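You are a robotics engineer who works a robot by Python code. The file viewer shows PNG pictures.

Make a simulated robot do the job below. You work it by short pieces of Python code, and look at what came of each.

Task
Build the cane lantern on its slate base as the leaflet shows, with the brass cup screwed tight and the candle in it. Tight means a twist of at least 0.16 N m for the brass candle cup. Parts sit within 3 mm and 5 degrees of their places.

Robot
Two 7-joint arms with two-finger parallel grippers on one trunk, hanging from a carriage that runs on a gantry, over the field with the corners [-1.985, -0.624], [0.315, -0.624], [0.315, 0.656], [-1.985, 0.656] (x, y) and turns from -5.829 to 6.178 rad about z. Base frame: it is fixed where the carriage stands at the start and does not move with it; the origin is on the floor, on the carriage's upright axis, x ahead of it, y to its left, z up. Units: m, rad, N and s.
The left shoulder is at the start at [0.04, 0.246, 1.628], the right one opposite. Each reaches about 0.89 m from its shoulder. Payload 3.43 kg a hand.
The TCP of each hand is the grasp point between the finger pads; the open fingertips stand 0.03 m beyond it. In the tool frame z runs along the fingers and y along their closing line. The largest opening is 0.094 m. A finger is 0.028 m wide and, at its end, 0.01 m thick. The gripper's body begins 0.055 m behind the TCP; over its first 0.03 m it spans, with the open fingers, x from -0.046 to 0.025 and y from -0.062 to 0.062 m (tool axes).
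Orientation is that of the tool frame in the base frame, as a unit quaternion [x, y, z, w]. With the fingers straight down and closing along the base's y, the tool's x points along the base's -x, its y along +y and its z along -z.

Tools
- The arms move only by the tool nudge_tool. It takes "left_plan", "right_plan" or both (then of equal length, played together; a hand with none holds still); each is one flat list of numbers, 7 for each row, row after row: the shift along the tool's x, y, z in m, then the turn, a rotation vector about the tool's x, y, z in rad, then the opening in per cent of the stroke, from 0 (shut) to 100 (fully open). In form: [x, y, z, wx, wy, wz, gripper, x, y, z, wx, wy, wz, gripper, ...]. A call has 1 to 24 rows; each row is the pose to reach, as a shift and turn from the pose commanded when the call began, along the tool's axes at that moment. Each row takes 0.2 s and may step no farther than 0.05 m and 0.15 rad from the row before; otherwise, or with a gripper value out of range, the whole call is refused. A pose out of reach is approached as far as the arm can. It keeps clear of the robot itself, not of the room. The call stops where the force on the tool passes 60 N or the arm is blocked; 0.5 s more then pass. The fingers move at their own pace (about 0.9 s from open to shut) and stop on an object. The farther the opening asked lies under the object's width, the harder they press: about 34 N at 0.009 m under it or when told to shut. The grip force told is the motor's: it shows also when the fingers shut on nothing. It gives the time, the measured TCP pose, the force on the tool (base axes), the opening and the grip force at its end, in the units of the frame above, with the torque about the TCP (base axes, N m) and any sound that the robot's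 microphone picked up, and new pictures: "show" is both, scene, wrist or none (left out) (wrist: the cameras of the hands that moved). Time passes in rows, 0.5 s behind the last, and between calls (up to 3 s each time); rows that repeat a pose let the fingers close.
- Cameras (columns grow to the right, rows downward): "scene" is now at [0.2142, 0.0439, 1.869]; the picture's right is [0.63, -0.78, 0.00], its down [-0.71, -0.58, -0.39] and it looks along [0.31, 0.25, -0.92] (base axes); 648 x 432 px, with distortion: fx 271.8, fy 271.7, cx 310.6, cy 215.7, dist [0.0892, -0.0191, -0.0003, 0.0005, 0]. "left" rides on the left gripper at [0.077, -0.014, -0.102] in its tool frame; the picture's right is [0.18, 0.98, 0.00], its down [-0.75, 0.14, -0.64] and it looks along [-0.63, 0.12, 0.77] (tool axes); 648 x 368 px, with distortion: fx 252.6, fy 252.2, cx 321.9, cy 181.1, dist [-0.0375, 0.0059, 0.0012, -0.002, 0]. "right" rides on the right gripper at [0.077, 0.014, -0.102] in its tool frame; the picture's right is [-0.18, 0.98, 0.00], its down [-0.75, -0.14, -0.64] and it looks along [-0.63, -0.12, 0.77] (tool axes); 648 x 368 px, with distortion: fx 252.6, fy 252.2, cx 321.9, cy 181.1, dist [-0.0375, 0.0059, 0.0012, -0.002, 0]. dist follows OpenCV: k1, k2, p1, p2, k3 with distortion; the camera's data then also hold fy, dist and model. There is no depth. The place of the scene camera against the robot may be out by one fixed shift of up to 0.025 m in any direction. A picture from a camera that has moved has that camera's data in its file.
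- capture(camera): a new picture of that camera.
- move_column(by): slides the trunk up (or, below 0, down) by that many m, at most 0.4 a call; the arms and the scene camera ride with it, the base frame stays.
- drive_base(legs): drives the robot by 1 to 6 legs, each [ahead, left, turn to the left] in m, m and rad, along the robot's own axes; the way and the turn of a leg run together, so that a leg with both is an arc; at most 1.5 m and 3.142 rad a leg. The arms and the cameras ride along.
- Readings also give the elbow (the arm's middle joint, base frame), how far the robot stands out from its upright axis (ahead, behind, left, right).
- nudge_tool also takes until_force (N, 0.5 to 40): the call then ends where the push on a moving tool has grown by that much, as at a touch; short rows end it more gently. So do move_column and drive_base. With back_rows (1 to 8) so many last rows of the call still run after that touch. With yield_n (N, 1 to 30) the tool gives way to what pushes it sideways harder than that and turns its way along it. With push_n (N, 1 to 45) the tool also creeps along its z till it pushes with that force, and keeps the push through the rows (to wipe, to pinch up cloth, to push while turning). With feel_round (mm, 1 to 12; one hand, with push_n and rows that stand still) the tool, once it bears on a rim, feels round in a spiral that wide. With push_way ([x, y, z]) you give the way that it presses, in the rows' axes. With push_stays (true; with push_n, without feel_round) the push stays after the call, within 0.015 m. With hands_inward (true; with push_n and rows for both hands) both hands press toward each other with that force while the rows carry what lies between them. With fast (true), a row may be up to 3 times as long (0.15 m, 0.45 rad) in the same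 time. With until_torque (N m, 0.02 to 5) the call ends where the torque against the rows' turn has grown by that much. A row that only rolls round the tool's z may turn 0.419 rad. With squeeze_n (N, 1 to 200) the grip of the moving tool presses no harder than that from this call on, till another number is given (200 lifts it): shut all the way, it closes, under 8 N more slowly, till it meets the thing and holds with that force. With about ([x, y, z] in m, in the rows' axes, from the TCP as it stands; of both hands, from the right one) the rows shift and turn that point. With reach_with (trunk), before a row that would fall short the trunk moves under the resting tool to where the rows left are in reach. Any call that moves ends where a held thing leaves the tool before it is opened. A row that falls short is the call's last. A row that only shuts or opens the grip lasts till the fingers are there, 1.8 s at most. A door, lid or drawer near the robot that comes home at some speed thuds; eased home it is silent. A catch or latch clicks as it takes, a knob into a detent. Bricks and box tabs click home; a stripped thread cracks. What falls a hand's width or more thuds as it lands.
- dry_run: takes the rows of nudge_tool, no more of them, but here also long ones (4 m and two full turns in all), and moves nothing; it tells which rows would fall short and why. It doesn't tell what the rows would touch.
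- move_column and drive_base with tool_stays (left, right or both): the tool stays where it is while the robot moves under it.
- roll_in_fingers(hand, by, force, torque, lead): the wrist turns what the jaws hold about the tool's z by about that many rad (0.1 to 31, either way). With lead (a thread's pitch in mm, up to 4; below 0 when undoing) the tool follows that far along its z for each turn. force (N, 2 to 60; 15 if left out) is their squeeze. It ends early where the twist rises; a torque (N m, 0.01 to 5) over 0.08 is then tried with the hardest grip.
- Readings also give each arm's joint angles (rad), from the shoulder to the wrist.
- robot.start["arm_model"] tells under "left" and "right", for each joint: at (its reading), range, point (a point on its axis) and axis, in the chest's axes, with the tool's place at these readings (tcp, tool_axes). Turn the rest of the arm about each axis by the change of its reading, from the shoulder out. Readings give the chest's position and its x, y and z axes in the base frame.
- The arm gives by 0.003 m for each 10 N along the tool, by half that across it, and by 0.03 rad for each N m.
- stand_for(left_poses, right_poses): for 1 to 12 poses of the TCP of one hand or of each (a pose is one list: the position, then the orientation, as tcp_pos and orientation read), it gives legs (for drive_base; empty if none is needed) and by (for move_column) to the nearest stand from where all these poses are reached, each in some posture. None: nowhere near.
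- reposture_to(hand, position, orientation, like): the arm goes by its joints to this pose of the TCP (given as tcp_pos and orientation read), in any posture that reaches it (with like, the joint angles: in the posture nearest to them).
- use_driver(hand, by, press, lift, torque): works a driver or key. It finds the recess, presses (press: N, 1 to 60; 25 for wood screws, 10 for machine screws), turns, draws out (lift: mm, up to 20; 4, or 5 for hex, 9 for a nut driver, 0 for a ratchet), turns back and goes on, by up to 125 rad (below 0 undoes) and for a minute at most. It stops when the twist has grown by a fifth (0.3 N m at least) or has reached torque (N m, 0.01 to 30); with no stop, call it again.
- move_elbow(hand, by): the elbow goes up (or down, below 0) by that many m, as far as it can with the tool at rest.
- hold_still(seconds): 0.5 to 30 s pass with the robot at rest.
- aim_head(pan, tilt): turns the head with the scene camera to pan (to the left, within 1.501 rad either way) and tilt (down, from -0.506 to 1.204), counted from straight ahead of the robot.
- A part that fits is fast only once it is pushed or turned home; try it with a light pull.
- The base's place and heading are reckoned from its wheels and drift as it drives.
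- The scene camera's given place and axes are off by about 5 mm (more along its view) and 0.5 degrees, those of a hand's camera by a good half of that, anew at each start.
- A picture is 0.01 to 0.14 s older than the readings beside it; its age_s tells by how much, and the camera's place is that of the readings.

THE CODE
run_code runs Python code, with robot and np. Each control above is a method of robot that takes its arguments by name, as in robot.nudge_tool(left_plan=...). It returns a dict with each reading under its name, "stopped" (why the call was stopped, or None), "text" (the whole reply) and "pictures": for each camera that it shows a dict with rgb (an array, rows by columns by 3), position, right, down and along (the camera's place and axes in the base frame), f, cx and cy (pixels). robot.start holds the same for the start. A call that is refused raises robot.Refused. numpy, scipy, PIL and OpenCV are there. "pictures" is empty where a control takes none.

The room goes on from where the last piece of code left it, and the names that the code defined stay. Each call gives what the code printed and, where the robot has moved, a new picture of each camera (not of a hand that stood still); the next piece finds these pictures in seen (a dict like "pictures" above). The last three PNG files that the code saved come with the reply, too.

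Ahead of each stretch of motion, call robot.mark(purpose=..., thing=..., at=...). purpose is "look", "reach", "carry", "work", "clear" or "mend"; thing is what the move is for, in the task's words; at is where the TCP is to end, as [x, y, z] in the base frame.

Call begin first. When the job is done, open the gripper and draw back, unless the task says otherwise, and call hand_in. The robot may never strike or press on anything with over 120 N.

Request:
begin()

```text
The code runs in /workdir/runs/start0.
time: 0.0
left_tcp_pos: [0.2751, 0.2792, 1.1519]
left_orientation: [0.0, 1.0, 0.0, 0.0]
left_force: [0.1, -0.1, -0.1]
left_moment: [-0.06, 0.01, 0.0]
left_opening: 0.0939
left_gripper_force: 0.1
left_joint angles: [-0.464, -0.037, 0.098, 2.208, 0.07, -1.742, -0.173]
left_elbow: [-0.0821, 0.2376, 1.309]
right_tcp_pos: [0.4646, 0.0071, 1.105]
right_orientation: [0.0, 1.0, 0.0, 0.0]
right_force: [-0.1, -0.3, 1.7]
right_moment: [0.0, 0.02, 0.0]
right_opening: 0.094
right_gripper_force: 0.0
right_joint angles: [0.264, -0.154, -0.51, 1.3, -0.052, -1.604, 0.583]
right_elbow: [0.1536, -0.1805, 1.3136]
trunk travel left (down, up): [-0.781, 0.0]
robot x, y, heading: [-0.0007, 0.0014, -0.002]
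stands out: [0.517, 0.148, 0.342, 0.312]
chest position: [0.0002, 0.0014, 1.6275]
chest axes: [[1.0, 0.0, 0.0], [0.0, 1.0, 0.0], [0.0, 0.0, 1.0]]
head pan, tilt: [0.681, 1.166]
at 0 s; pictures: scene, right, left
```

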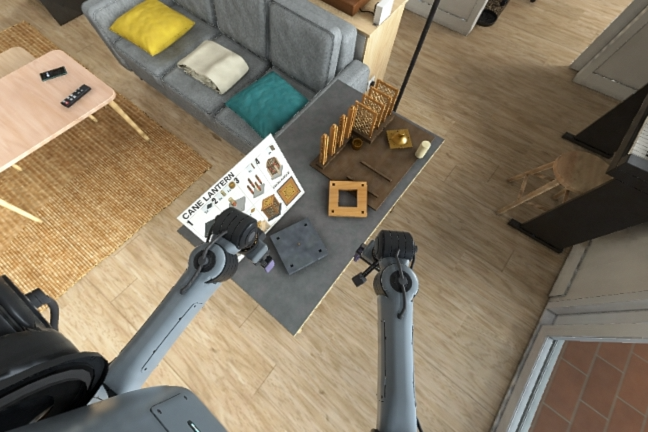

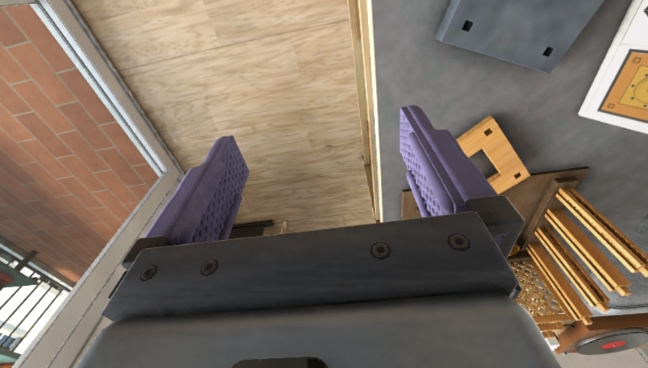

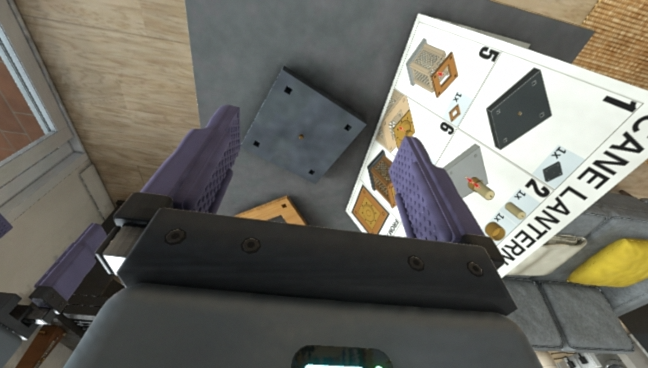

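```python
from PIL import Image
import cv2, os, json
print(robot.start.keys())
for k,v in robot.start.items():
    if k not in ('pictures','text'): print(k, v)
for k,p in robot.start['pictures'].items():
    print(k, {a:(b if a!='rgb' else b.shape) for a,b in p.items()})
def crop(img, box, s, name):
    im=Image.fromarray(img).crop(box)
    im=im.resize((int(im.width*s),int(im.height*s)),Image.BICUBIC)
    im.save(name); return im
P=robot.start['pictures']
crop(P['scene']['rgb'],(170,70,460,300),4.5,'a.png')
crop(P['left']['rgb'],(220,0,648,290),3.2,'b.png')
crop(P['right']['rgb'],(380,0,648,368),3,'c.png')
print(os.listdir('.'))
```

```text
dict_keys(['stopped', 'text', 'time', 'left_tcp_pos', 'left_orientation', 'left_force', 'left_moment', 'left_opening', 'left_gripper_force', 'left_joint angles', 'left_elbow', 'right_tcp_pos', 'right_orientation', 'right_force', 'right_moment', 'right_opening', 'right_gripper_force', 'right_joint angles', 'right_elbow', 'trunk travel left (down, up)', 'robot x, y, heading', 'stands out', 'chest position', 'chest axes', 'head pan, tilt', 'pictures', 'arm_model'])
stopped None
time 0.0
left_tcp_pos [0.2751, 0.2792, 1.1519]
left_orientation [0.0, 1.0, 0.0, 0.0]
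left_force [0.1, -0.1, -0.1]
left_moment [-0.06, 0.01, 0.0]
left_opening 0.0939
left_gripper_force 0.1
left_joint angles [-0.464, -0.037, 0.098, 2.208, 0.07, -1.742, -0.173]
left_elbow [-0.0821, 0.2376, 1.309]
right_tcp_pos [0.4646, 0.0071, 1.105]
right_orientation [0.0, 1.0, 0.0, 0.0]
right_force [-0.1, -0.3, 1.7]
right_moment [0.0, 0.02, 0.0]
right_opening 0.094
right_gripper_force 0.0
right_joint angles [0.264, -0.154, -0.51, 1.3, -0.052, -1.604, 0.583]
right_elbow [0.1536, -0.1805, 1.3136]
trunk travel left (down, up) [-0.781, 0.0]
robot x, y, heading [-0.0007, 0.0014, -0.002]
stands out [0.517, 0.148, 0.342, 0.312]
chest position [0.0002, 0.0014, 1.6275]
chest axes [[1.0, 0.0, 0.0], [0.0, 1.0, 0.0], [0.0, 0.0, 1.0]]
head pan, tilt [0.681, 1.166]
arm_model {'left': {'at': [-0.46391, -0.03613, 0.09826, 2.20732, 0.06929, -1.74271, -0.17226], 'range': [[-1.15192, 2.96706], [-0.40143, 2.56563], [-2.56563, 2.56563], [0.03491, 2.51327], [-1.46608, 1.46608], [-2.00713, 2.00713], [-3.00197, 3.00197]], 'point': [[0.04, 0.1732, 0.0], [0.04, 0.2462, 0.0], [-0.0054, 0.2425, -0.0908], [-0.0837, 0.237, -0.3168], [0.199, 0.2663, -0.2993], [0.2749, 0.2795, -0.2859], [0.2749, 0.2795, -0.3409]], 'axis': [[0.0, -1.0, 0.0], [0.8943, 0.0, -0.4474], [0.4472, 0.036, 0.8937], [0.1038, -0.9945, -0.0118], [-0.1686, -0.0293, 0.9853], [0.1715, -0.9852, 0.0], [0.0, 0.0, 1.0]], 'slides': [False, False, False, False, False, False, False], 'tcp': [0.2749, 0.2796, -0.4759], 'tool_axes': [[-1.0, 0.0, 0.0], [0.0, 1.0, 0.0], [0.0, 0.0, -1.0]]}, 'right': {'at': [0.26372, -0.15341, -0.50894, 1.29957, -0.05323, -1.60361, 0.58277], 'range': [[-1.15192, 2.96706], [-0.40143, 2.56563], [-2.56563, 2.56563], [0.03491, 2.51327], [-1.46608, 1.46608], [-2.00713, 2.00713], [-3.00197, 3.00197]], 'point': [[0.04, -0.1732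, 0.0], [0.04, -0.2462, 0.0], [0.0662, -0.2307, -0.097], [0.153, -0.1794, -0.3139], [0.398, -0.0359, -0.3358], [0.4632, 0.0071, -0.3333], [0.4632, 0.0071, -0.3883]], 'axis': [[0.0, -1.0, 0.0], [-0.9654, 0.0, -0.2606], [0.2576, 0.1528, -0.9541], [0.5052, -0.863, -0.0018], [0.0274, 0.0181, -0.9995], [0.5504, -0.8349, 0.0], [0.0, 0.0, -1.0]], 'slides': [False, False, False, False, False, False, False], 'tcp': [0.4632, 0.0071, -0.5233], 'tool_axes': [[-1.0, 0.0, 0.0], [0.0, 1.0, 0.0], [0.0, 0.0, -1.0]]}}
scene {'position': array([0.2142, 0.0439, 1.869 ]), 'right': array([ 0.6296, -0.7769,  0.    ]), 'down': array([-0.7139, -0.5786, -0.3945]), 'along': array([ 0.3065,  0.2484, -0.9189]), 'f': 271.8, 'cx': 310.6, 'cy': 215.7, 'fy': 271.7, 'dist': array([ 0.0892, -0.0191, -0.0003,  0.0005,  0.    ]), 'model': 'radial', 'age_s': 0.038, 'rgb': (432, 648, 3)}
right {'position': array([0.3866, 0.0217, 1.2065]), 'right': array([ 0.1842,  0.9829, -0.0016]), 'down': array([ 0.7529, -0.1401,  0.6431]), 'along': array([ 0.6318, -0.1197, -0.7658]), 'f': 252.6, 'cx': 321.9, 'cy': 181.1, 'fy': 252.2, 'dist': array([-0.0375,  0.0059,  0.0012, -0.002 ,  0.    ]), 'model': 'radial', 'age_s': 0.023, 'rgb': (368, 648, 3)}
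left {'position': array([0.1961, 0.2648, 1.2537]), 'right': array([-1.825e-01,  9.832e-01, -2.000e-04]), 'down': array([0.7544, 0.1402, 0.6412]), 'along': array([ 0.6305,  0.1169, -0.7674]), 'f': 252.6, 'cx': 321.9, 'cy': 181.1, 'fy': 252.2, 'dist': array([-0.0375,  0.0059,  0.0012, -0.002 ,  0.    ]), 'model': 'radial', 'age_s': 0.017, 'rgb': (368, 648, 3)}
['now.json', '.link', '.new', 'a.png', '.mark', 'c.png', '.shown', 'printed.txt', 'pics', 'b.png']
at 0 s; pictures: a.png, b.png, c.png
```

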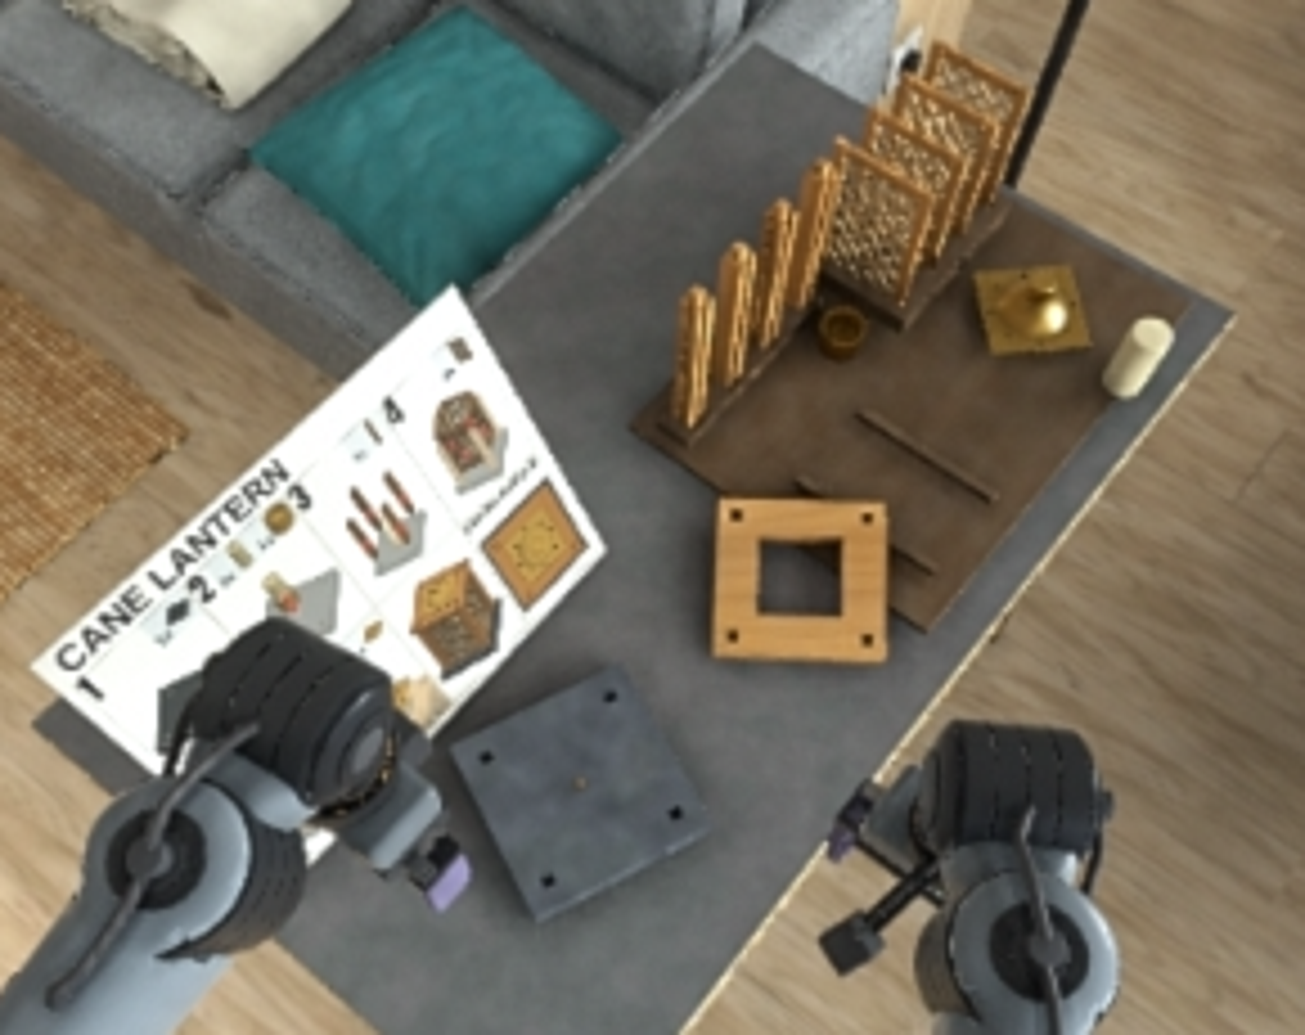

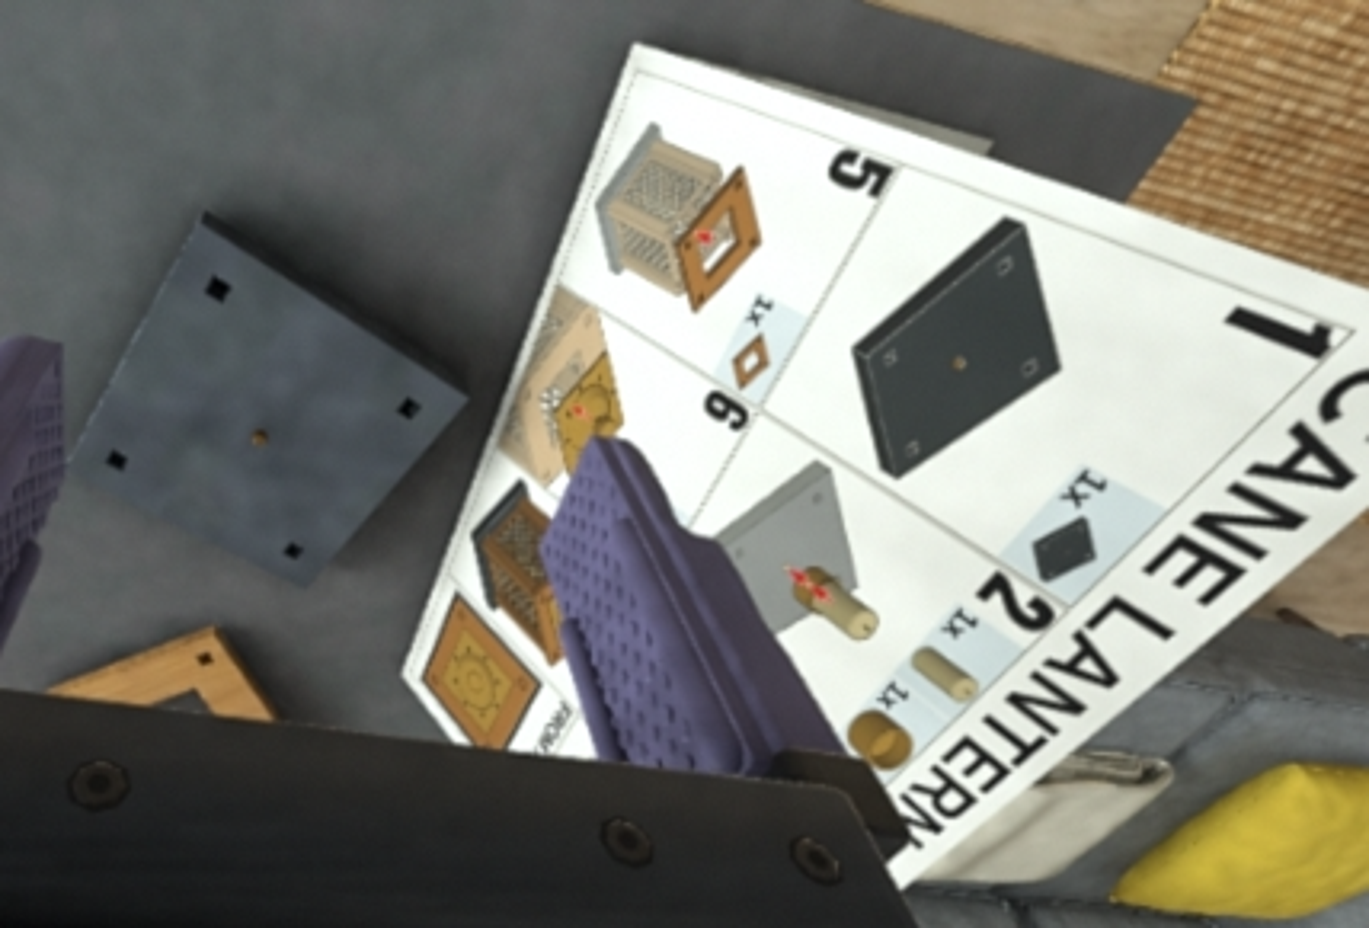

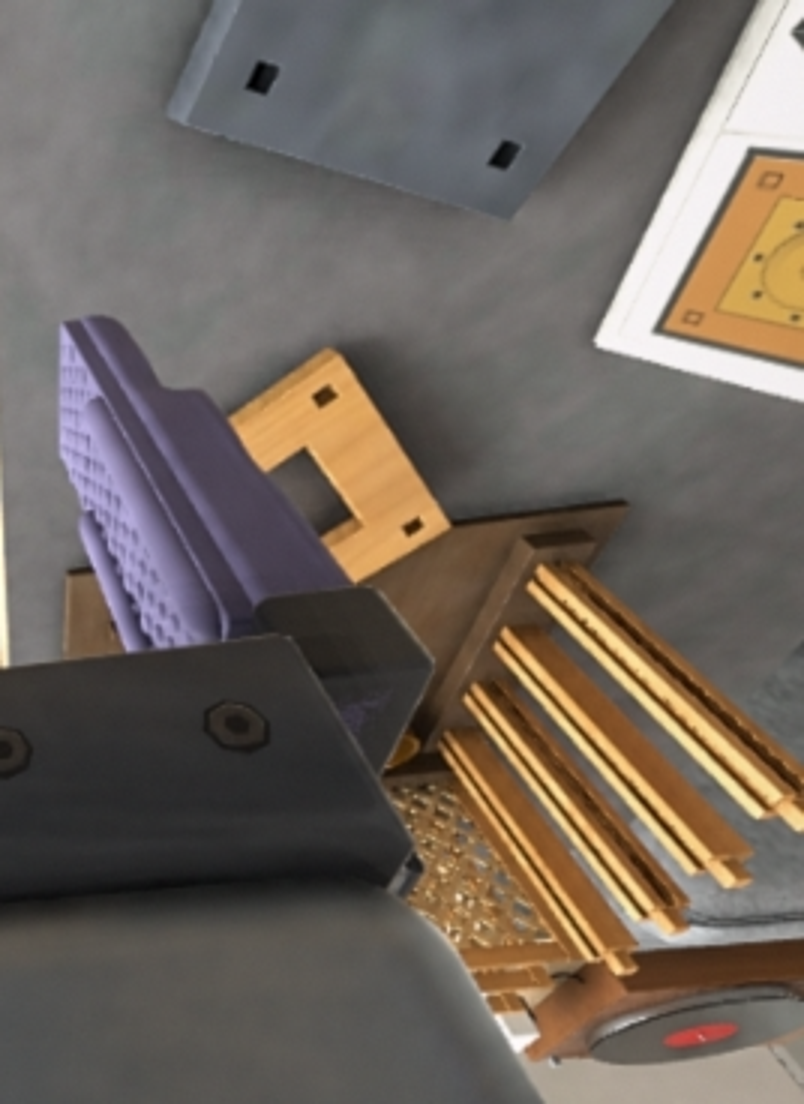

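```python
from scipy.spatial.transform import Rotation as Rot
from scipy.optimize import least_squares
np.set_printoptions(precision=4,suppress=True,linewidth=160)
def K(p): return np.array([[p['f'],0,p['cx']],[0,p.get('fy',p['f']),p['cy']],[0,0,1.]])
def camR(p):
    M=np.stack([p['right'],p['down'],p['along']],1); U,_,Vt=np.linalg.svd(M); return U@Vt
def ray(p,uv):
    n=cv2.undistortPointsIter(np.array([[uv]],float),K(p),np.array(p['dist'],float),None,None,(3,50,1e-9))[0,0]
    d=camR(p)@np.array([n[0],n[1],1.]); return d/np.linalg.norm(d)
def hit(p,uv,z):
    d=ray(p,uv); o=np.array(p['position']); return o+d*(z-o[2])/d[2]
def proj(p,X):
    X=np.atleast_2d(np.array(X,float)); c=(X-np.array(p['position']))@camR(p)
    uv,_=cv2.projectPoints(c,np.zeros(3),np.zeros(3),K(p),np.array(p['dist'],float)); return uv[:,0,:]
def tri(obs):
    A=np.zeros((3,3));b=np.zeros(3)
    for p,uv in obs:
        d=ray(p,uv);M=np.eye(3)-np.outer(d,d);A+=M;b+=M@np.array(p['position'])
    X=np.linalg.solve(A,b)
    return X,[np.round(proj(p,X)[0]-np.array(uv),1) for p,uv in obs]
def avgcap(cam,n=6):
    ps=[robot.capture(camera=cam) for i in range(n)]
    p=dict(ps[-1]['pictures'][cam]); p['rgb']=np.clip(np.mean([q['pictures'][cam]['rgb'].astype(float) for q in ps],0)+.5,0,255).astype(np.uint8)
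    return p
from PIL import ImageDraw
def zoom(p,box,s,name,grid=10,pts=None,gain=1.0,lines=None,gamma=1.0):
    img=p['rgb'] if isinstance(p,dict) else p
    if gain!=1 or gamma!=1: img=np.clip(255*(img/255.*gain)**gamma,0,255).astype(np.uint8)
    x0,y0,x1,y1=box
    im=Image.fromarray(img).crop(box).resize((int((x1-x0)*s),int((y1-y0)*s)),Image.BICUBIC)
    d=ImageDraw.Draw(im)
    f=lambda u,v:((u-x0+.5)*s,(v-y0+.5)*s)
    if grid:
        for u in range((x0//grid+1)*grid,x1,grid):
            X=f(u,0)[0]; d.line([(X,0),(X,8)],fill=(255,0,0)); d.text((X-8,9),str(u),fill=(255,255,0))
        for v in range((y0//grid+1)*grid,y1,grid):
            Y=f(0,v)[1]; d.line([(0,Y),(8,Y)],fill=(255,0,0)); d.text((9,Y-5),str(v),fill=(255,255,0))
    if pts is not None:
        for u,v in pts:
            X,Y=f(u,v); d.line([(X-4,Y),(X+4,Y)],fill=(255,0,0)); d.line([(X,Y-4),(X,Y+4)],fill=(255,0,0))
    if lines is not None:
        for L in lines:
            d.line([f(u,v) for u,v in L],fill=(0,255,255))
    im.save(name); return im
r=robot.capture(camera='scene'); print(r.keys(), r.get('time'))
S0=avgcap('scene'); L0=avgcap('left'); R0=avgcap('right')
zoom(S0,(300,70,460,225),8,'a.png')
zoom(L0,(230,50,380,230),7,'b.png')
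zoom(S0,(170,125,335,285),8,'c.png')
```

```text
dict_keys(['stopped', 'text', 'taken', 'pictures']) None
at 0 s; pictures: a.png, b.png, c.png
```

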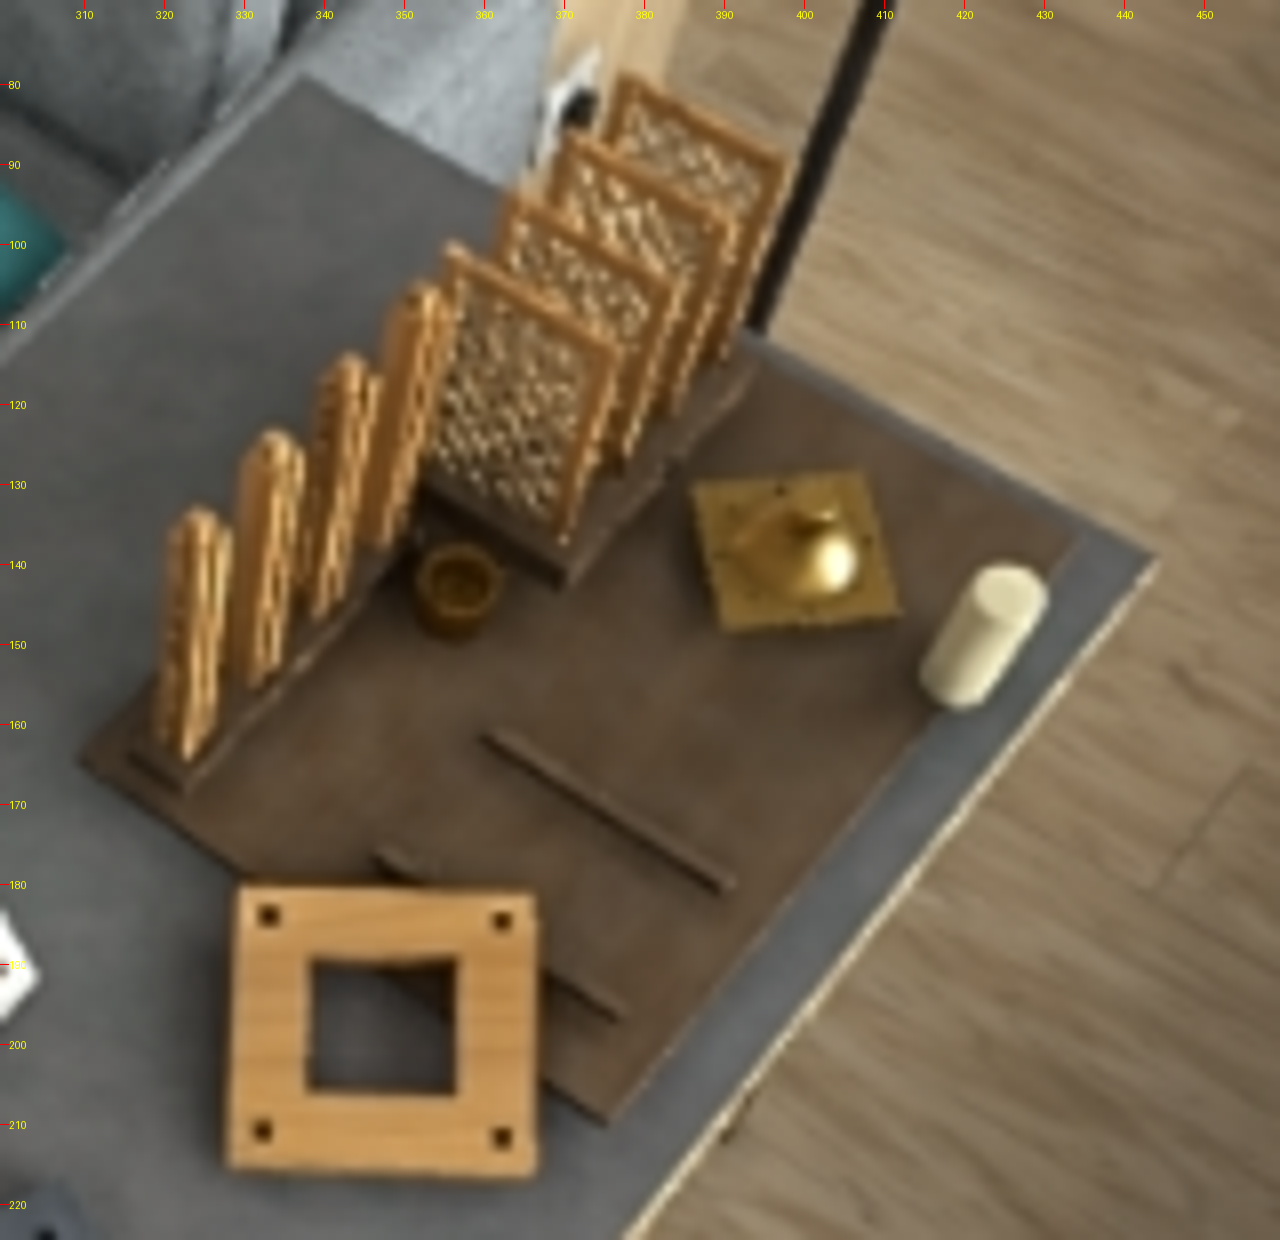

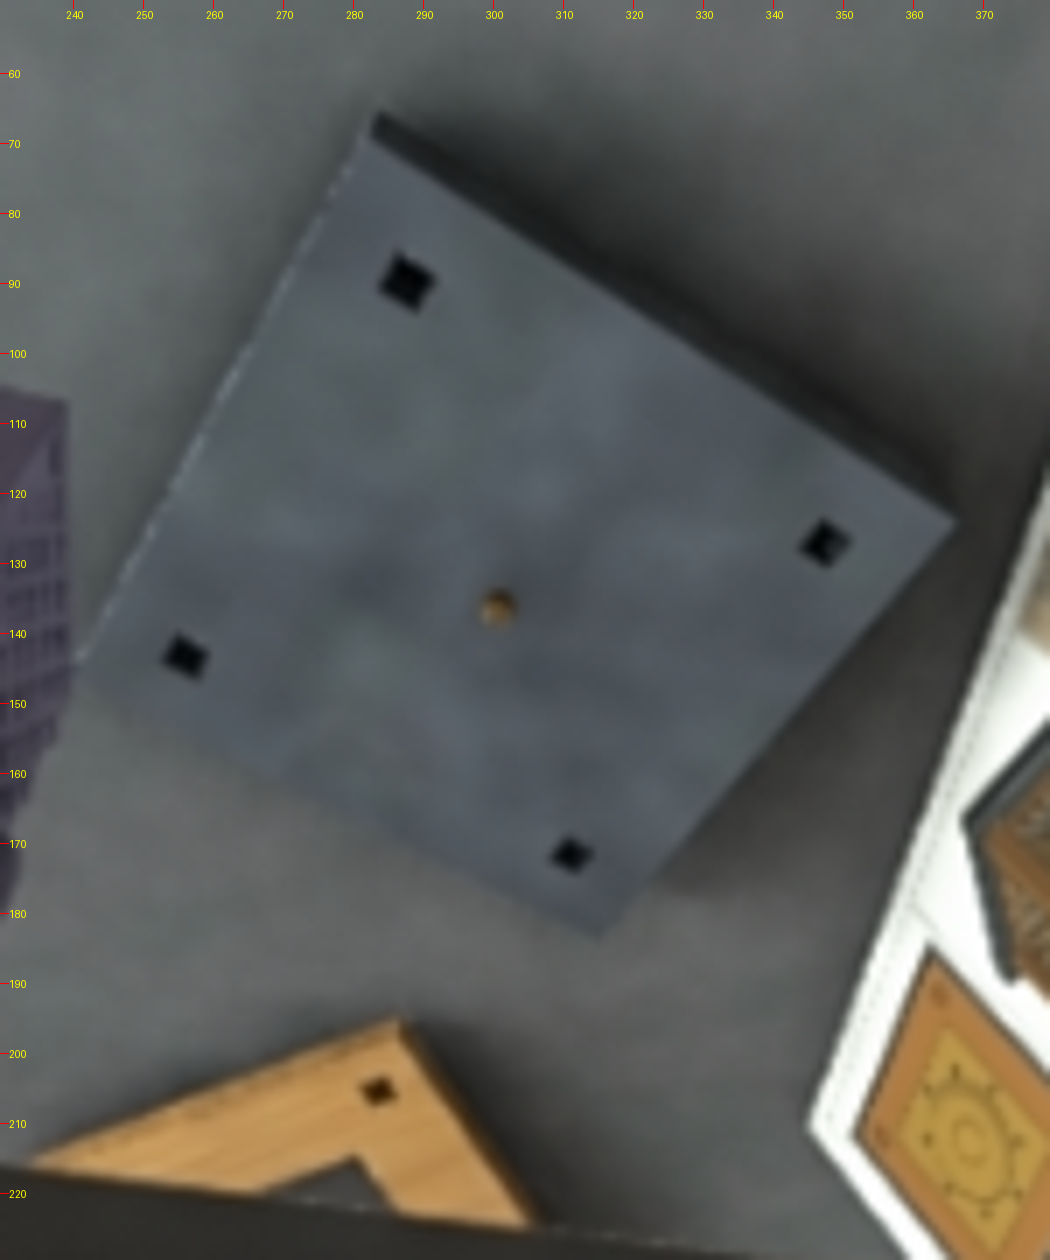

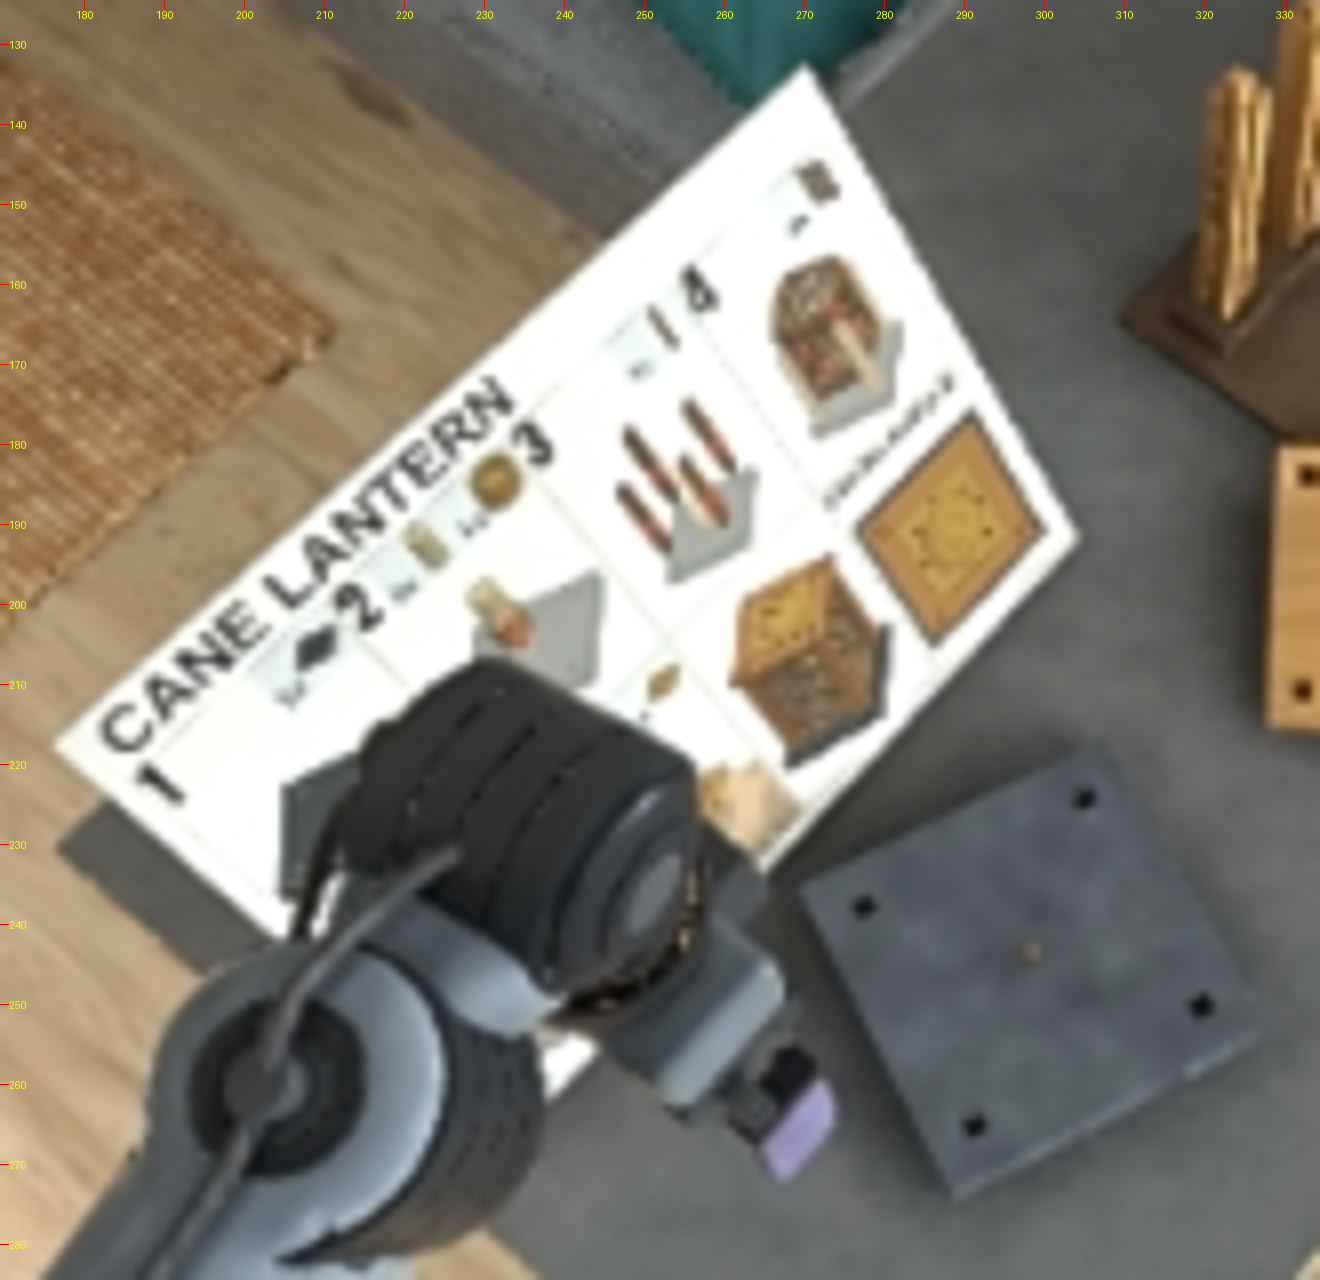

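```python
def darkc(p,uv,r=6):
    g=p['rgb'].astype(float).mean(2); u,v=int(round(uv[0])),int(round(uv[1]))
    w=g[v-r:v+r+1,u-r:u+r+1]; bg=np.median(np.r_[w[0],w[-1],w[:,0],w[:,-1]])
    m=np.clip(bg-w-0.3*(bg-w.min()),0,0.5*(bg-w.min())); yy,xx=np.mgrid[v-r:v+r+1,u-r:u+r+1]
    return np.array([(m*xx).sum()/m.sum(),(m*yy).sum()/m.sum()])
hs=[darkc(S0,u,3) for u in [(291.2,265.2),(277.5,237.7),(305,224.2),(319.5,250.2)]]
hl=[darkc(L0,u) for u in [(287.6,89.7),(347.1,127),(311,171.7),(255.8,143.4)]]
hr=[None,None,darkc(R0,(548,51.5),8),darkc(R0,(467.5,25.5),8)]
for i in range(4):
    print(i,'SL',tri([(S0,hs[i]),(L0,hl[i])]))
    if hr[i] is not None:
        print('   LR',tri([(R0,hr[i]),(L0,hl[i])])); print('   SR',tri([(R0,hr[i]),(S0,hs[i])]))
zoom(R0,(480,100,648,340),5,'a.png')
```

```text
0 SL (array([0.3449, 0.2409, 0.8699]), [array([0., 1.]), array([1.3, 2. ])])
1 SL (array([0.3943, 0.351 , 0.8609]), [array([0.8, 1.3]), array([2.8, 2. ])])
2 SL (array([0.5064, 0.3052, 0.8556]), [array([0.7, 1.3]), array([2.3, 1.7])])
   LR (array([0.5133, 0.302 , 0.8462]), [array([-1.1, -1.6]), array([0.4, 1.2])])
   SR (array([0.5192, 0.3177, 0.8289]), [array([ 0.6, -2. ]), array([ 0.4, -0.4])])
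3 SL (array([0.4572, 0.1948, 0.8607]), [array([0.3, 1.3]), array([1.9, 2.1])])
   LR (array([0.4653, 0.1895, 0.8456]), [array([-0.9, -1.4]), array([0.4, 1. ])])
   SR (array([0.4733, 0.2062, 0.8125]), [array([-0. , -0.8]), array([ 0.1, -0.2])])
at 0 s; pictures: a.png
```

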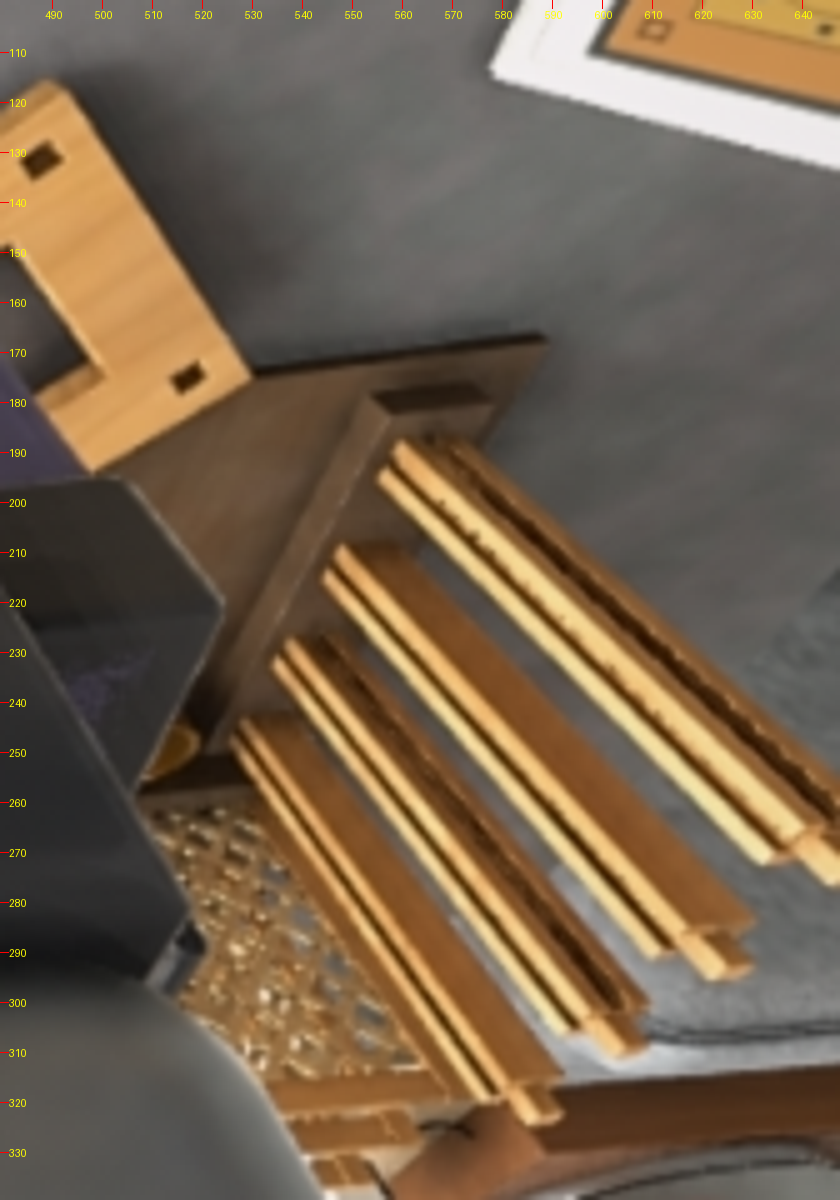

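```python
def adj(p,dp,dr):
    q=dict(p); Rm=camR(p)@Rot.from_rotvec(dr).as_matrix()
    q['position']=np.array(p['position'])+dp; q['right'],q['down'],q['along']=Rm[:,0],Rm[:,1],Rm[:,2]; return q
def sq(c,yaw,a,z): return np.array([[c[0]+a/2*(np.cos(yaw)*sx-np.sin(yaw)*sy),c[1]+a/2*(np.sin(yaw)*sx+np.cos(yaw)*sy),z] for sx,sy in [(-1,-1),(-1,1),(1,1),(1,-1)]])
free=[ # extra points
 {'S':darkc(S0,(332.3,210.8),3),'L':darkc(L0,(283.4,205.3),4),'R':darkc(R0,(487.7,131.4),6)},
 {'S':darkc(S0,(333,183.8),3),'R':darkc(R0,(517,175),5)},
 {'S':(304.6,191.6),'L':(344.6,210.6),'R':(577.7,114)},
 {'S':(309.2,164.3),'R':(589,167.8)},
 {'S':(334,124.3),'R':(624,293.5)},{'S':(343.3,114.8),'R':(605,309)},{'S':(352.7,106.0),'R':(588,322.5)},
 {'S':(176.2,230.2),'L':(594,31)},
]
def res(x):
    cs={'S':adj(S0,x[0:3],x[3:6]),'L':adj(L0,x[6:9],x[9:12]),'R':adj(R0,x[12:15],x[15:18])}
    r=list(x[0:3]/0.012)+list(x[3:6]/0.006)+list(x[6:9]/0.003)+list(x[9:12]/0.004)+list(x[12:15]/0.003)+list(x[15:18]/0.004)
    H=sq(x[18:20],x[20],x[21],x[22])
    for i in range(4):
        r+=list((proj(cs['S'],H[i])[0]-hs[i])/0.2)+list((proj(cs['L'],H[i])[0]-hl[i])/0.2)
        if hr[i] is not None: r+=list((proj(cs['R'],H[i])[0]-hr[i])/0.2)
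    for j,f in enumerate(free):
        for k,uv in f.items(): r+=list((proj(cs[k],x[23+3*j:26+3*j])[0]-np.array(uv))/0.6)
    return np.array(r)
x0=np.r_[np.zeros(18),0.43,0.27,-0.4,0.12,0.85,np.concatenate([tri([({'S':S0,'L':L0,'R':R0}[k],uv) for k,uv in f.items()])[0] for f in free])]
s=least_squares(res,x0); x=s.x
print(s.cost, x[:18].reshape(-1,3), x[18:23], x[23:].reshape(-1,3),sep='\n')
S0c=adj(S0,x[0:3],x[3:6]); L0c=adj(L0,x[6:9],x[9:12]); R0c=adj(R0,x[12:15],x[15:18])
zt=0.83
for n,uv,z in [('cup',(356.8,142),zt+.035),('cap knob',(401.5,133.5),zt+.05),('candle top',(425.5,144),zt+.085),('candle bot',(419,154),zt+.005),('p1a',(356,100.5),1.0),('p1b',(376.5,113.5),1.0),('p4a',(377.5,79),1.0),('p4b',(397.5,90),1.0),('p1 bot',(370,137),.855),('p4 bot',(390,114.5),.855),('tab',(444,139),zt),('tab',(337.5,78.5),zt),('tab',(296,335),zt),('tab',(176.2,230.2),zt)]:
    print(n,hit(S0c,uv,z))
print('leaflet corner top-left',tri([(S0c,(176,217.7)),(L0c,(660,96))]))
print('leaflet bottom-left',hit(L0c,(419,13.5),0.84))
```

```text
4.801458184393801
[[ 0.0033 -0.008  -0.0019]
 [-0.0024  0.0018  0.0015]
 [ 0.0004  0.0002  0.0026]
 [-0.0012  0.0012 -0.0001]
 [-0.0006  0.0003 -0.0025]
 [ 0.0002 -0.0012 -0.0011]]
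[ 0.4334  0.2696 -0.4044  0.1224  0.8459]
[[0.6346 0.2549 0.8347]
 [0.7345 0.3264 0.8437]
 [0.632  0.4037 0.8267]
 [0.7554 0.4761 0.8282]
 [0.8586 0.4333 1.0217]
 [0.9174 0.4336 1.022 ]
 [0.9746 0.4308 1.0233]
 [0.1765 0.698  0.8161]]
cup [0.9608 0.3681 0.865 ]
cap knob [1.109  0.2348 0.88  ]
candle top [1.0915 0.1207 0.915 ]
candle bot [1.1002 0.1224 0.835 ]
p1a [1.0282 0.4473 1.    ]
p1b [1.0238 0.3426 1.    ]
p4a [1.1805 0.4443 1.    ]
p4b [1.18  0.344 1.   ]
p1 bot [1.0279 0.3406 0.855 ]
p4 bot [1.1922 0.3409 0.855 ]
tab [1.2439 0.0774 0.83  ]
tab [1.2465 0.6873 0.83  ]
tab [0.1826 0.0711 0.83  ]
tab [0.1775 0.6893 0.83  ]
leaflet corner top-left (array([0.2158, 0.5953, 1.0328]), [array([ 0.7, -0.4]), array([ 2.9, -2.2])])
leaflet bottom-left [0.2119 0.4072 0.84  ]
at 0 s; pictures: none, as the robot has not moved
```

```python
def down(yaw):  # fingers down; yaw = turn about base z from start orientation (tool x = -X, tool y = +Y)
    return Rot.from_euler('z',yaw)*Rot.from_quat([0,1,0,0])
def pose(p,R): return [float(a) for a in p]+[float(a) for a in R.as_quat()]
def sf(**k):
    try:
        r=robot.stand_for(**k); print({a:b for a,b in r.items() if a not in('pictures',)})
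    except robot.Refused as e: print('refused',e)
pb=[pose([0.433,0.27,0.87],down(0)),pose([0.433,0.27,1.15],down(0))]
for h in ('left_poses','right_poses'):
    print(h)
    sf(**{h:[pose([1.19,0.39,0.98],down(np.pi/2))]})
    sf(**{h:[pose([1.19,0.39,0.98],down(np.pi/2))]+pb})
    sf(**{h:[pose([1.03,0.39,0.98],down(np.pi/2))]+pb})
    sf(**{h:[pose([0.97,0.37,0.86],down(0))]+pb})
    sf(**{h:[pose([1.1,0.12,0.89],down(0))]+pb})
```

```text
left_poses
{'stopped': None, 'text': 'legs: [[0.3148, 0.225, 0.0], [0.0, 0.0, -1.047]]\nby: -0.4', 'legs': [[0.3148, 0.225, 0.0], [0.0, 0.0, -1.047]], 'by': -0.4}
{'stopped': None, 'text': 'legs: None\nby: None', 'legs': None, 'by': None}
{'stopped': None, 'text': 'legs: [[0.3148, 0.45, 0.0], [0.0, 0.0, -1.047]]\nby: -0.2', 'legs': [[0.3148, 0.45, 0.0], [0.0, 0.0, -1.047]], 'by': -0.2}
{'stopped': None, 'text': 'legs: [[0.3, -0.075, 0.0], [0.0, 0.0, -1.047]]\nby: -0.5', 'legs': [[0.3, -0.075, 0.0], [0.0, 0.0, -1.047]], 'by': -0.5}
{'stopped': None, 'text': 'legs: [[0.3, -0.075, 0.0], [0.0, 0.0, -1.047]]\nby: -0.5', 'legs': [[0.3, -0.075, 0.0], [0.0, 0.0, -1.047]], 'by': -0.5}
right_poses
{'stopped': None, 'text': 'legs: [[0.3148, 0.3, 0.0], [0.0, 0.0, 1.571]]\nby: -0.4', 'legs': [[0.3148, 0.3, 0.0], [0.0, 0.0, 1.571]], 'by': -0.4}
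{'stopped': None, 'text': 'legs: None\nby: None', 'legs': None, 'by': None}
{'stopped': None, 'text': 'legs: [[0.3148, 0.6, 0.0], [0.0, 0.0, 1.047]]\nby: -0.2', 'legs': [[0.3148, 0.6, 0.0], [0.0, 0.0, 1.047]], 'by': -0.2}
{'stopped': None, 'text': 'legs: [[0.3148, 0.0, 0.0], [0.0, 0.0, 1.571]]\nby: -0.4', 'legs': [[0.3148, 0.0, 0.0], [0.0, 0.0, 1.571]], 'by': -0.4}
{'stopped': None, 'text': 'legs: [[0.3148, 0.0, 0.0], [0.0, 0.0, 1.571]]\nby: -0.4', 'legs': [[0.3148, 0.0, 0.0], [0.0, 0.0, 1.571]], 'by': -0.4}
at 0 s; pictures: scene
```

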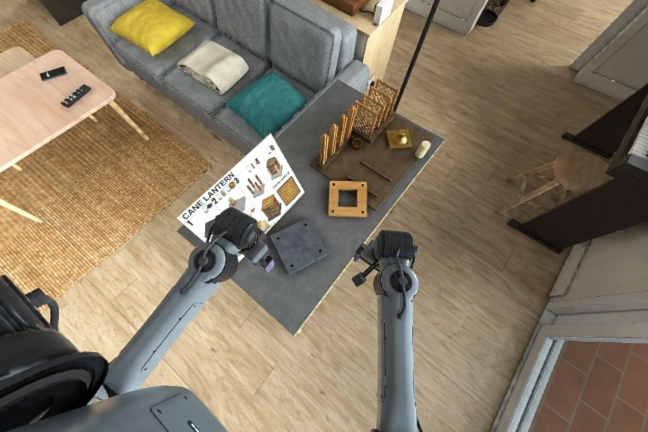

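```python
AM=robot.start['arm_model']
def fk(h,q,full=False):
    m=AM[h]; Rm=np.eye(3); t=np.zeros(3); pts=[];axs=[]
    for i in range(7):
        p=Rm@np.array(m['point'][i])+t; a=Rm@np.array(m['axis'][i]); a=a/np.linalg.norm(a)
        pts.append(p);axs.append(a)
        Ri=Rot.from_rotvec(a*(q[i]-m['at'][i])).as_matrix()
        Rm=Ri@Rm; t=Ri@(t-p)+p
    P=Rm@np.array(m['tcp'])+t; RR=Rm@np.array(m['tool_axes']).T
    return (P,RR,np.array(pts),np.array(axs)) if full else (P,RR)
for h in AM:
    P,RR,pts,axs=fk(h,AM[h]['at'],True); print(h,np.linalg.norm(pts[3]-pts[1]),np.linalg.norm(pts[5]-pts[3]),np.linalg.norm(P-pts[5]))
    print(fk(h,np.zeros(7),True))
def dry(**k):
    try:
        r=robot.dry_run(**k); return r['text']
    except robot.Refused as e: return 'refused '+str(e)
def rowto(p0,R0,p,R,g): return list(R0.inv().apply(np.array(p)-p0))+list((R0.inv()*R).as_rotvec())+[g]
p0=np.array(robot.start['right_tcp_pos']);Rr=down(0)
# hand level, pointing left (+y), slid under the chest at several heights
Rl=Rot.from_euler('x',np.pi/2)*down(0)
for z in (1.0,1.1,1.2,1.3,1.4):
    print(z,dry(right_plan=[float(a) for a in rowto(p0,Rr,[0.3,-0.1,z],Rl,0)+rowto(p0,Rr,[0.0,0.0,z],Rl,0)]))
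```

```text
left 0.3402184151394513 0.36242933104261854 0.19000002631578766
(array([ 0.0401,  0.2463, -0.89  ]), array([[-1.    ,  0.0001,  0.0001],
       [ 0.0001,  1.    ,  0.0001],
       [-0.0001,  0.0001, -1.    ]]), array([[ 0.04  ,  0.1732,  0.    ],
       [ 0.04  ,  0.2462,  0.    ],
       [ 0.04  ,  0.2462, -0.1016],
       [ 0.0713,  0.2462, -0.3388],
       [ 0.04  ,  0.2462, -0.6218],
       [ 0.0401,  0.2462, -0.7   ],
       [ 0.0401,  0.2462, -0.755 ]]), array([[ 0.    , -1.    ,  0.    ],
       [ 1.    ,  0.    ,  0.    ],
       [ 0.0001, -0.0001,  1.    ],
       [ 0.    , -1.    , -0.0001],
       [ 1.    , -0.    ,  0.0001],
       [-0.    , -1.    , -0.0001],
       [-0.0001, -0.0001,  1.    ]]))
right 0.34024175228798714 0.36246744681419324 0.19
(array([ 0.0399, -0.2462, -0.89  ]), array([[-1.    , -0.    , -0.0002],
       [-0.    ,  1.    ,  0.    ],
       [ 0.0002,  0.    , -1.    ]]), array([[ 0.04  , -0.1732,  0.    ],
       [ 0.04  , -0.2462,  0.    ],
       [ 0.04  , -0.2462, -0.1017],
       [ 0.0712, -0.2462, -0.3388],
       [ 0.04  , -0.2462, -0.6219],
       [ 0.0399, -0.2462, -0.7   ],
       [ 0.0399, -0.2462, -0.755 ]]), array([[ 0.    , -1.    ,  0.    ],
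       [-1.    ,  0.    ,  0.0001],
       [-0.    , -0.    , -1.    ],
       [ 0.    , -1.    ,  0.    ],
       [-1.    , -0.    ,  0.0002],
       [ 0.0001, -1.    , -0.    ],
       [-0.0002,  0.    , -1.    ]]))
1.0 every row is in reach
1.1 every row is in reach
1.2 every row is in reach
1.3 every row is in reach
1.4 right hand would fall short: row 2 (row 2: joint 4 at its end (1 is at the shoulder); short by 0.2 m and 0.0 rad; no clear posture reaches the last pose from here; it does with the tool turned by [0.192, 0.0, 0.192] rad about the base axes; with reach_with the robot looks for a place from which the rows are in reach)
at 0 s; pictures: scene
```

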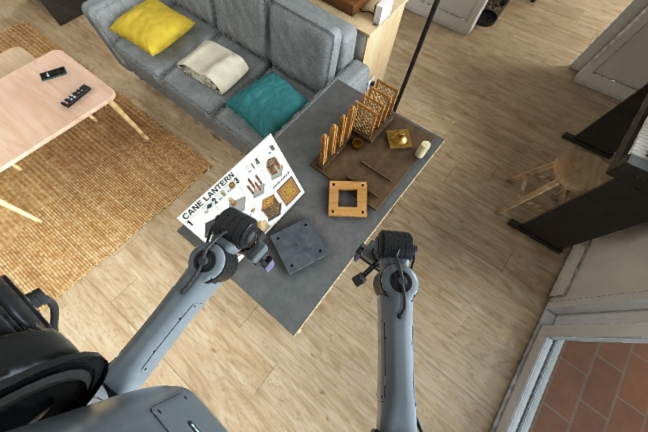

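```python
Ru=Rot.from_euler('x',np.pi*0.75)*down(0)
for x_,y_ in ((0,0.05),(0.08,0.05),(-0.08,0.05)):
  for z in (1.3,1.35,1.4,1.45,1.5):
    print(x_,y_,z,dry(right_plan=[float(a) for a in rowto(p0,Rr,[0.3,-0.1,1.15],Rl,0)+rowto(p0,Rr,[x_,y_,1.2],Rl,0)+rowto(p0,Rr,[x_,y_,z],Rot.from_euler('x',np.pi*0.65)*down(0),0)])[:200])
```

```text
0 0.05 1.3 every row is in reach
0 0.05 1.35 every row is in reach
0 0.05 1.4 every row is in reach
0 0.05 1.45 right hand would fall short: row 3 (row 3: the arm would meet the robot's body; short by 0.049 m and 0.087 rad; no clear posture reaches the last pose from here; with reach_with the robot looks for a 
0 0.05 1.5 right hand would fall short: row 3 (row 3: the arm would meet the robot's body; short by 0.099 m and 0.14 rad; no clear posture reaches the last pose from here; with reach_with the robot looks for a p
0.08 0.05 1.3 every row is in reach
0.08 0.05 1.35 every row is in reach
0.08 0.05 1.4 every row is in reach
0.08 0.05 1.45 right hand would fall short: row 3 (row 3: the arm would meet the robot's body; short by 0.048 m and 0.087 rad; no clear posture reaches the last pose from here; with reach_with the robot looks for a 
0.08 0.05 1.5 right hand would fall short: row 3 (row 3: the arm would meet the robot's body; short by 0.097 m and 0.14 rad; no clear posture reaches the last pose from here; with reach_with the robot looks for a p
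-0.08 0.05 1.3 every row is in reach
-0.08 0.05 1.35 every row is in reach
-0.08 0.05 1.4 every row is in reach
-0.08 0.05 1.45 right hand would fall short: row 3 (row 3: the arm would meet the robot's body; short by 0.049 m and 0.087 rad; no clear posture reaches the last pose from here; with reach_with the robot looks for a 
-0.08 0.05 1.5 right hand would fall short: row 3 (row 3: the arm would meet the robot's body; short by 0.099 m and 0.14 rad; no clear posture reaches the last pose from here; with reach_with the robot looks for a p
at 0 s; pictures: scene
```

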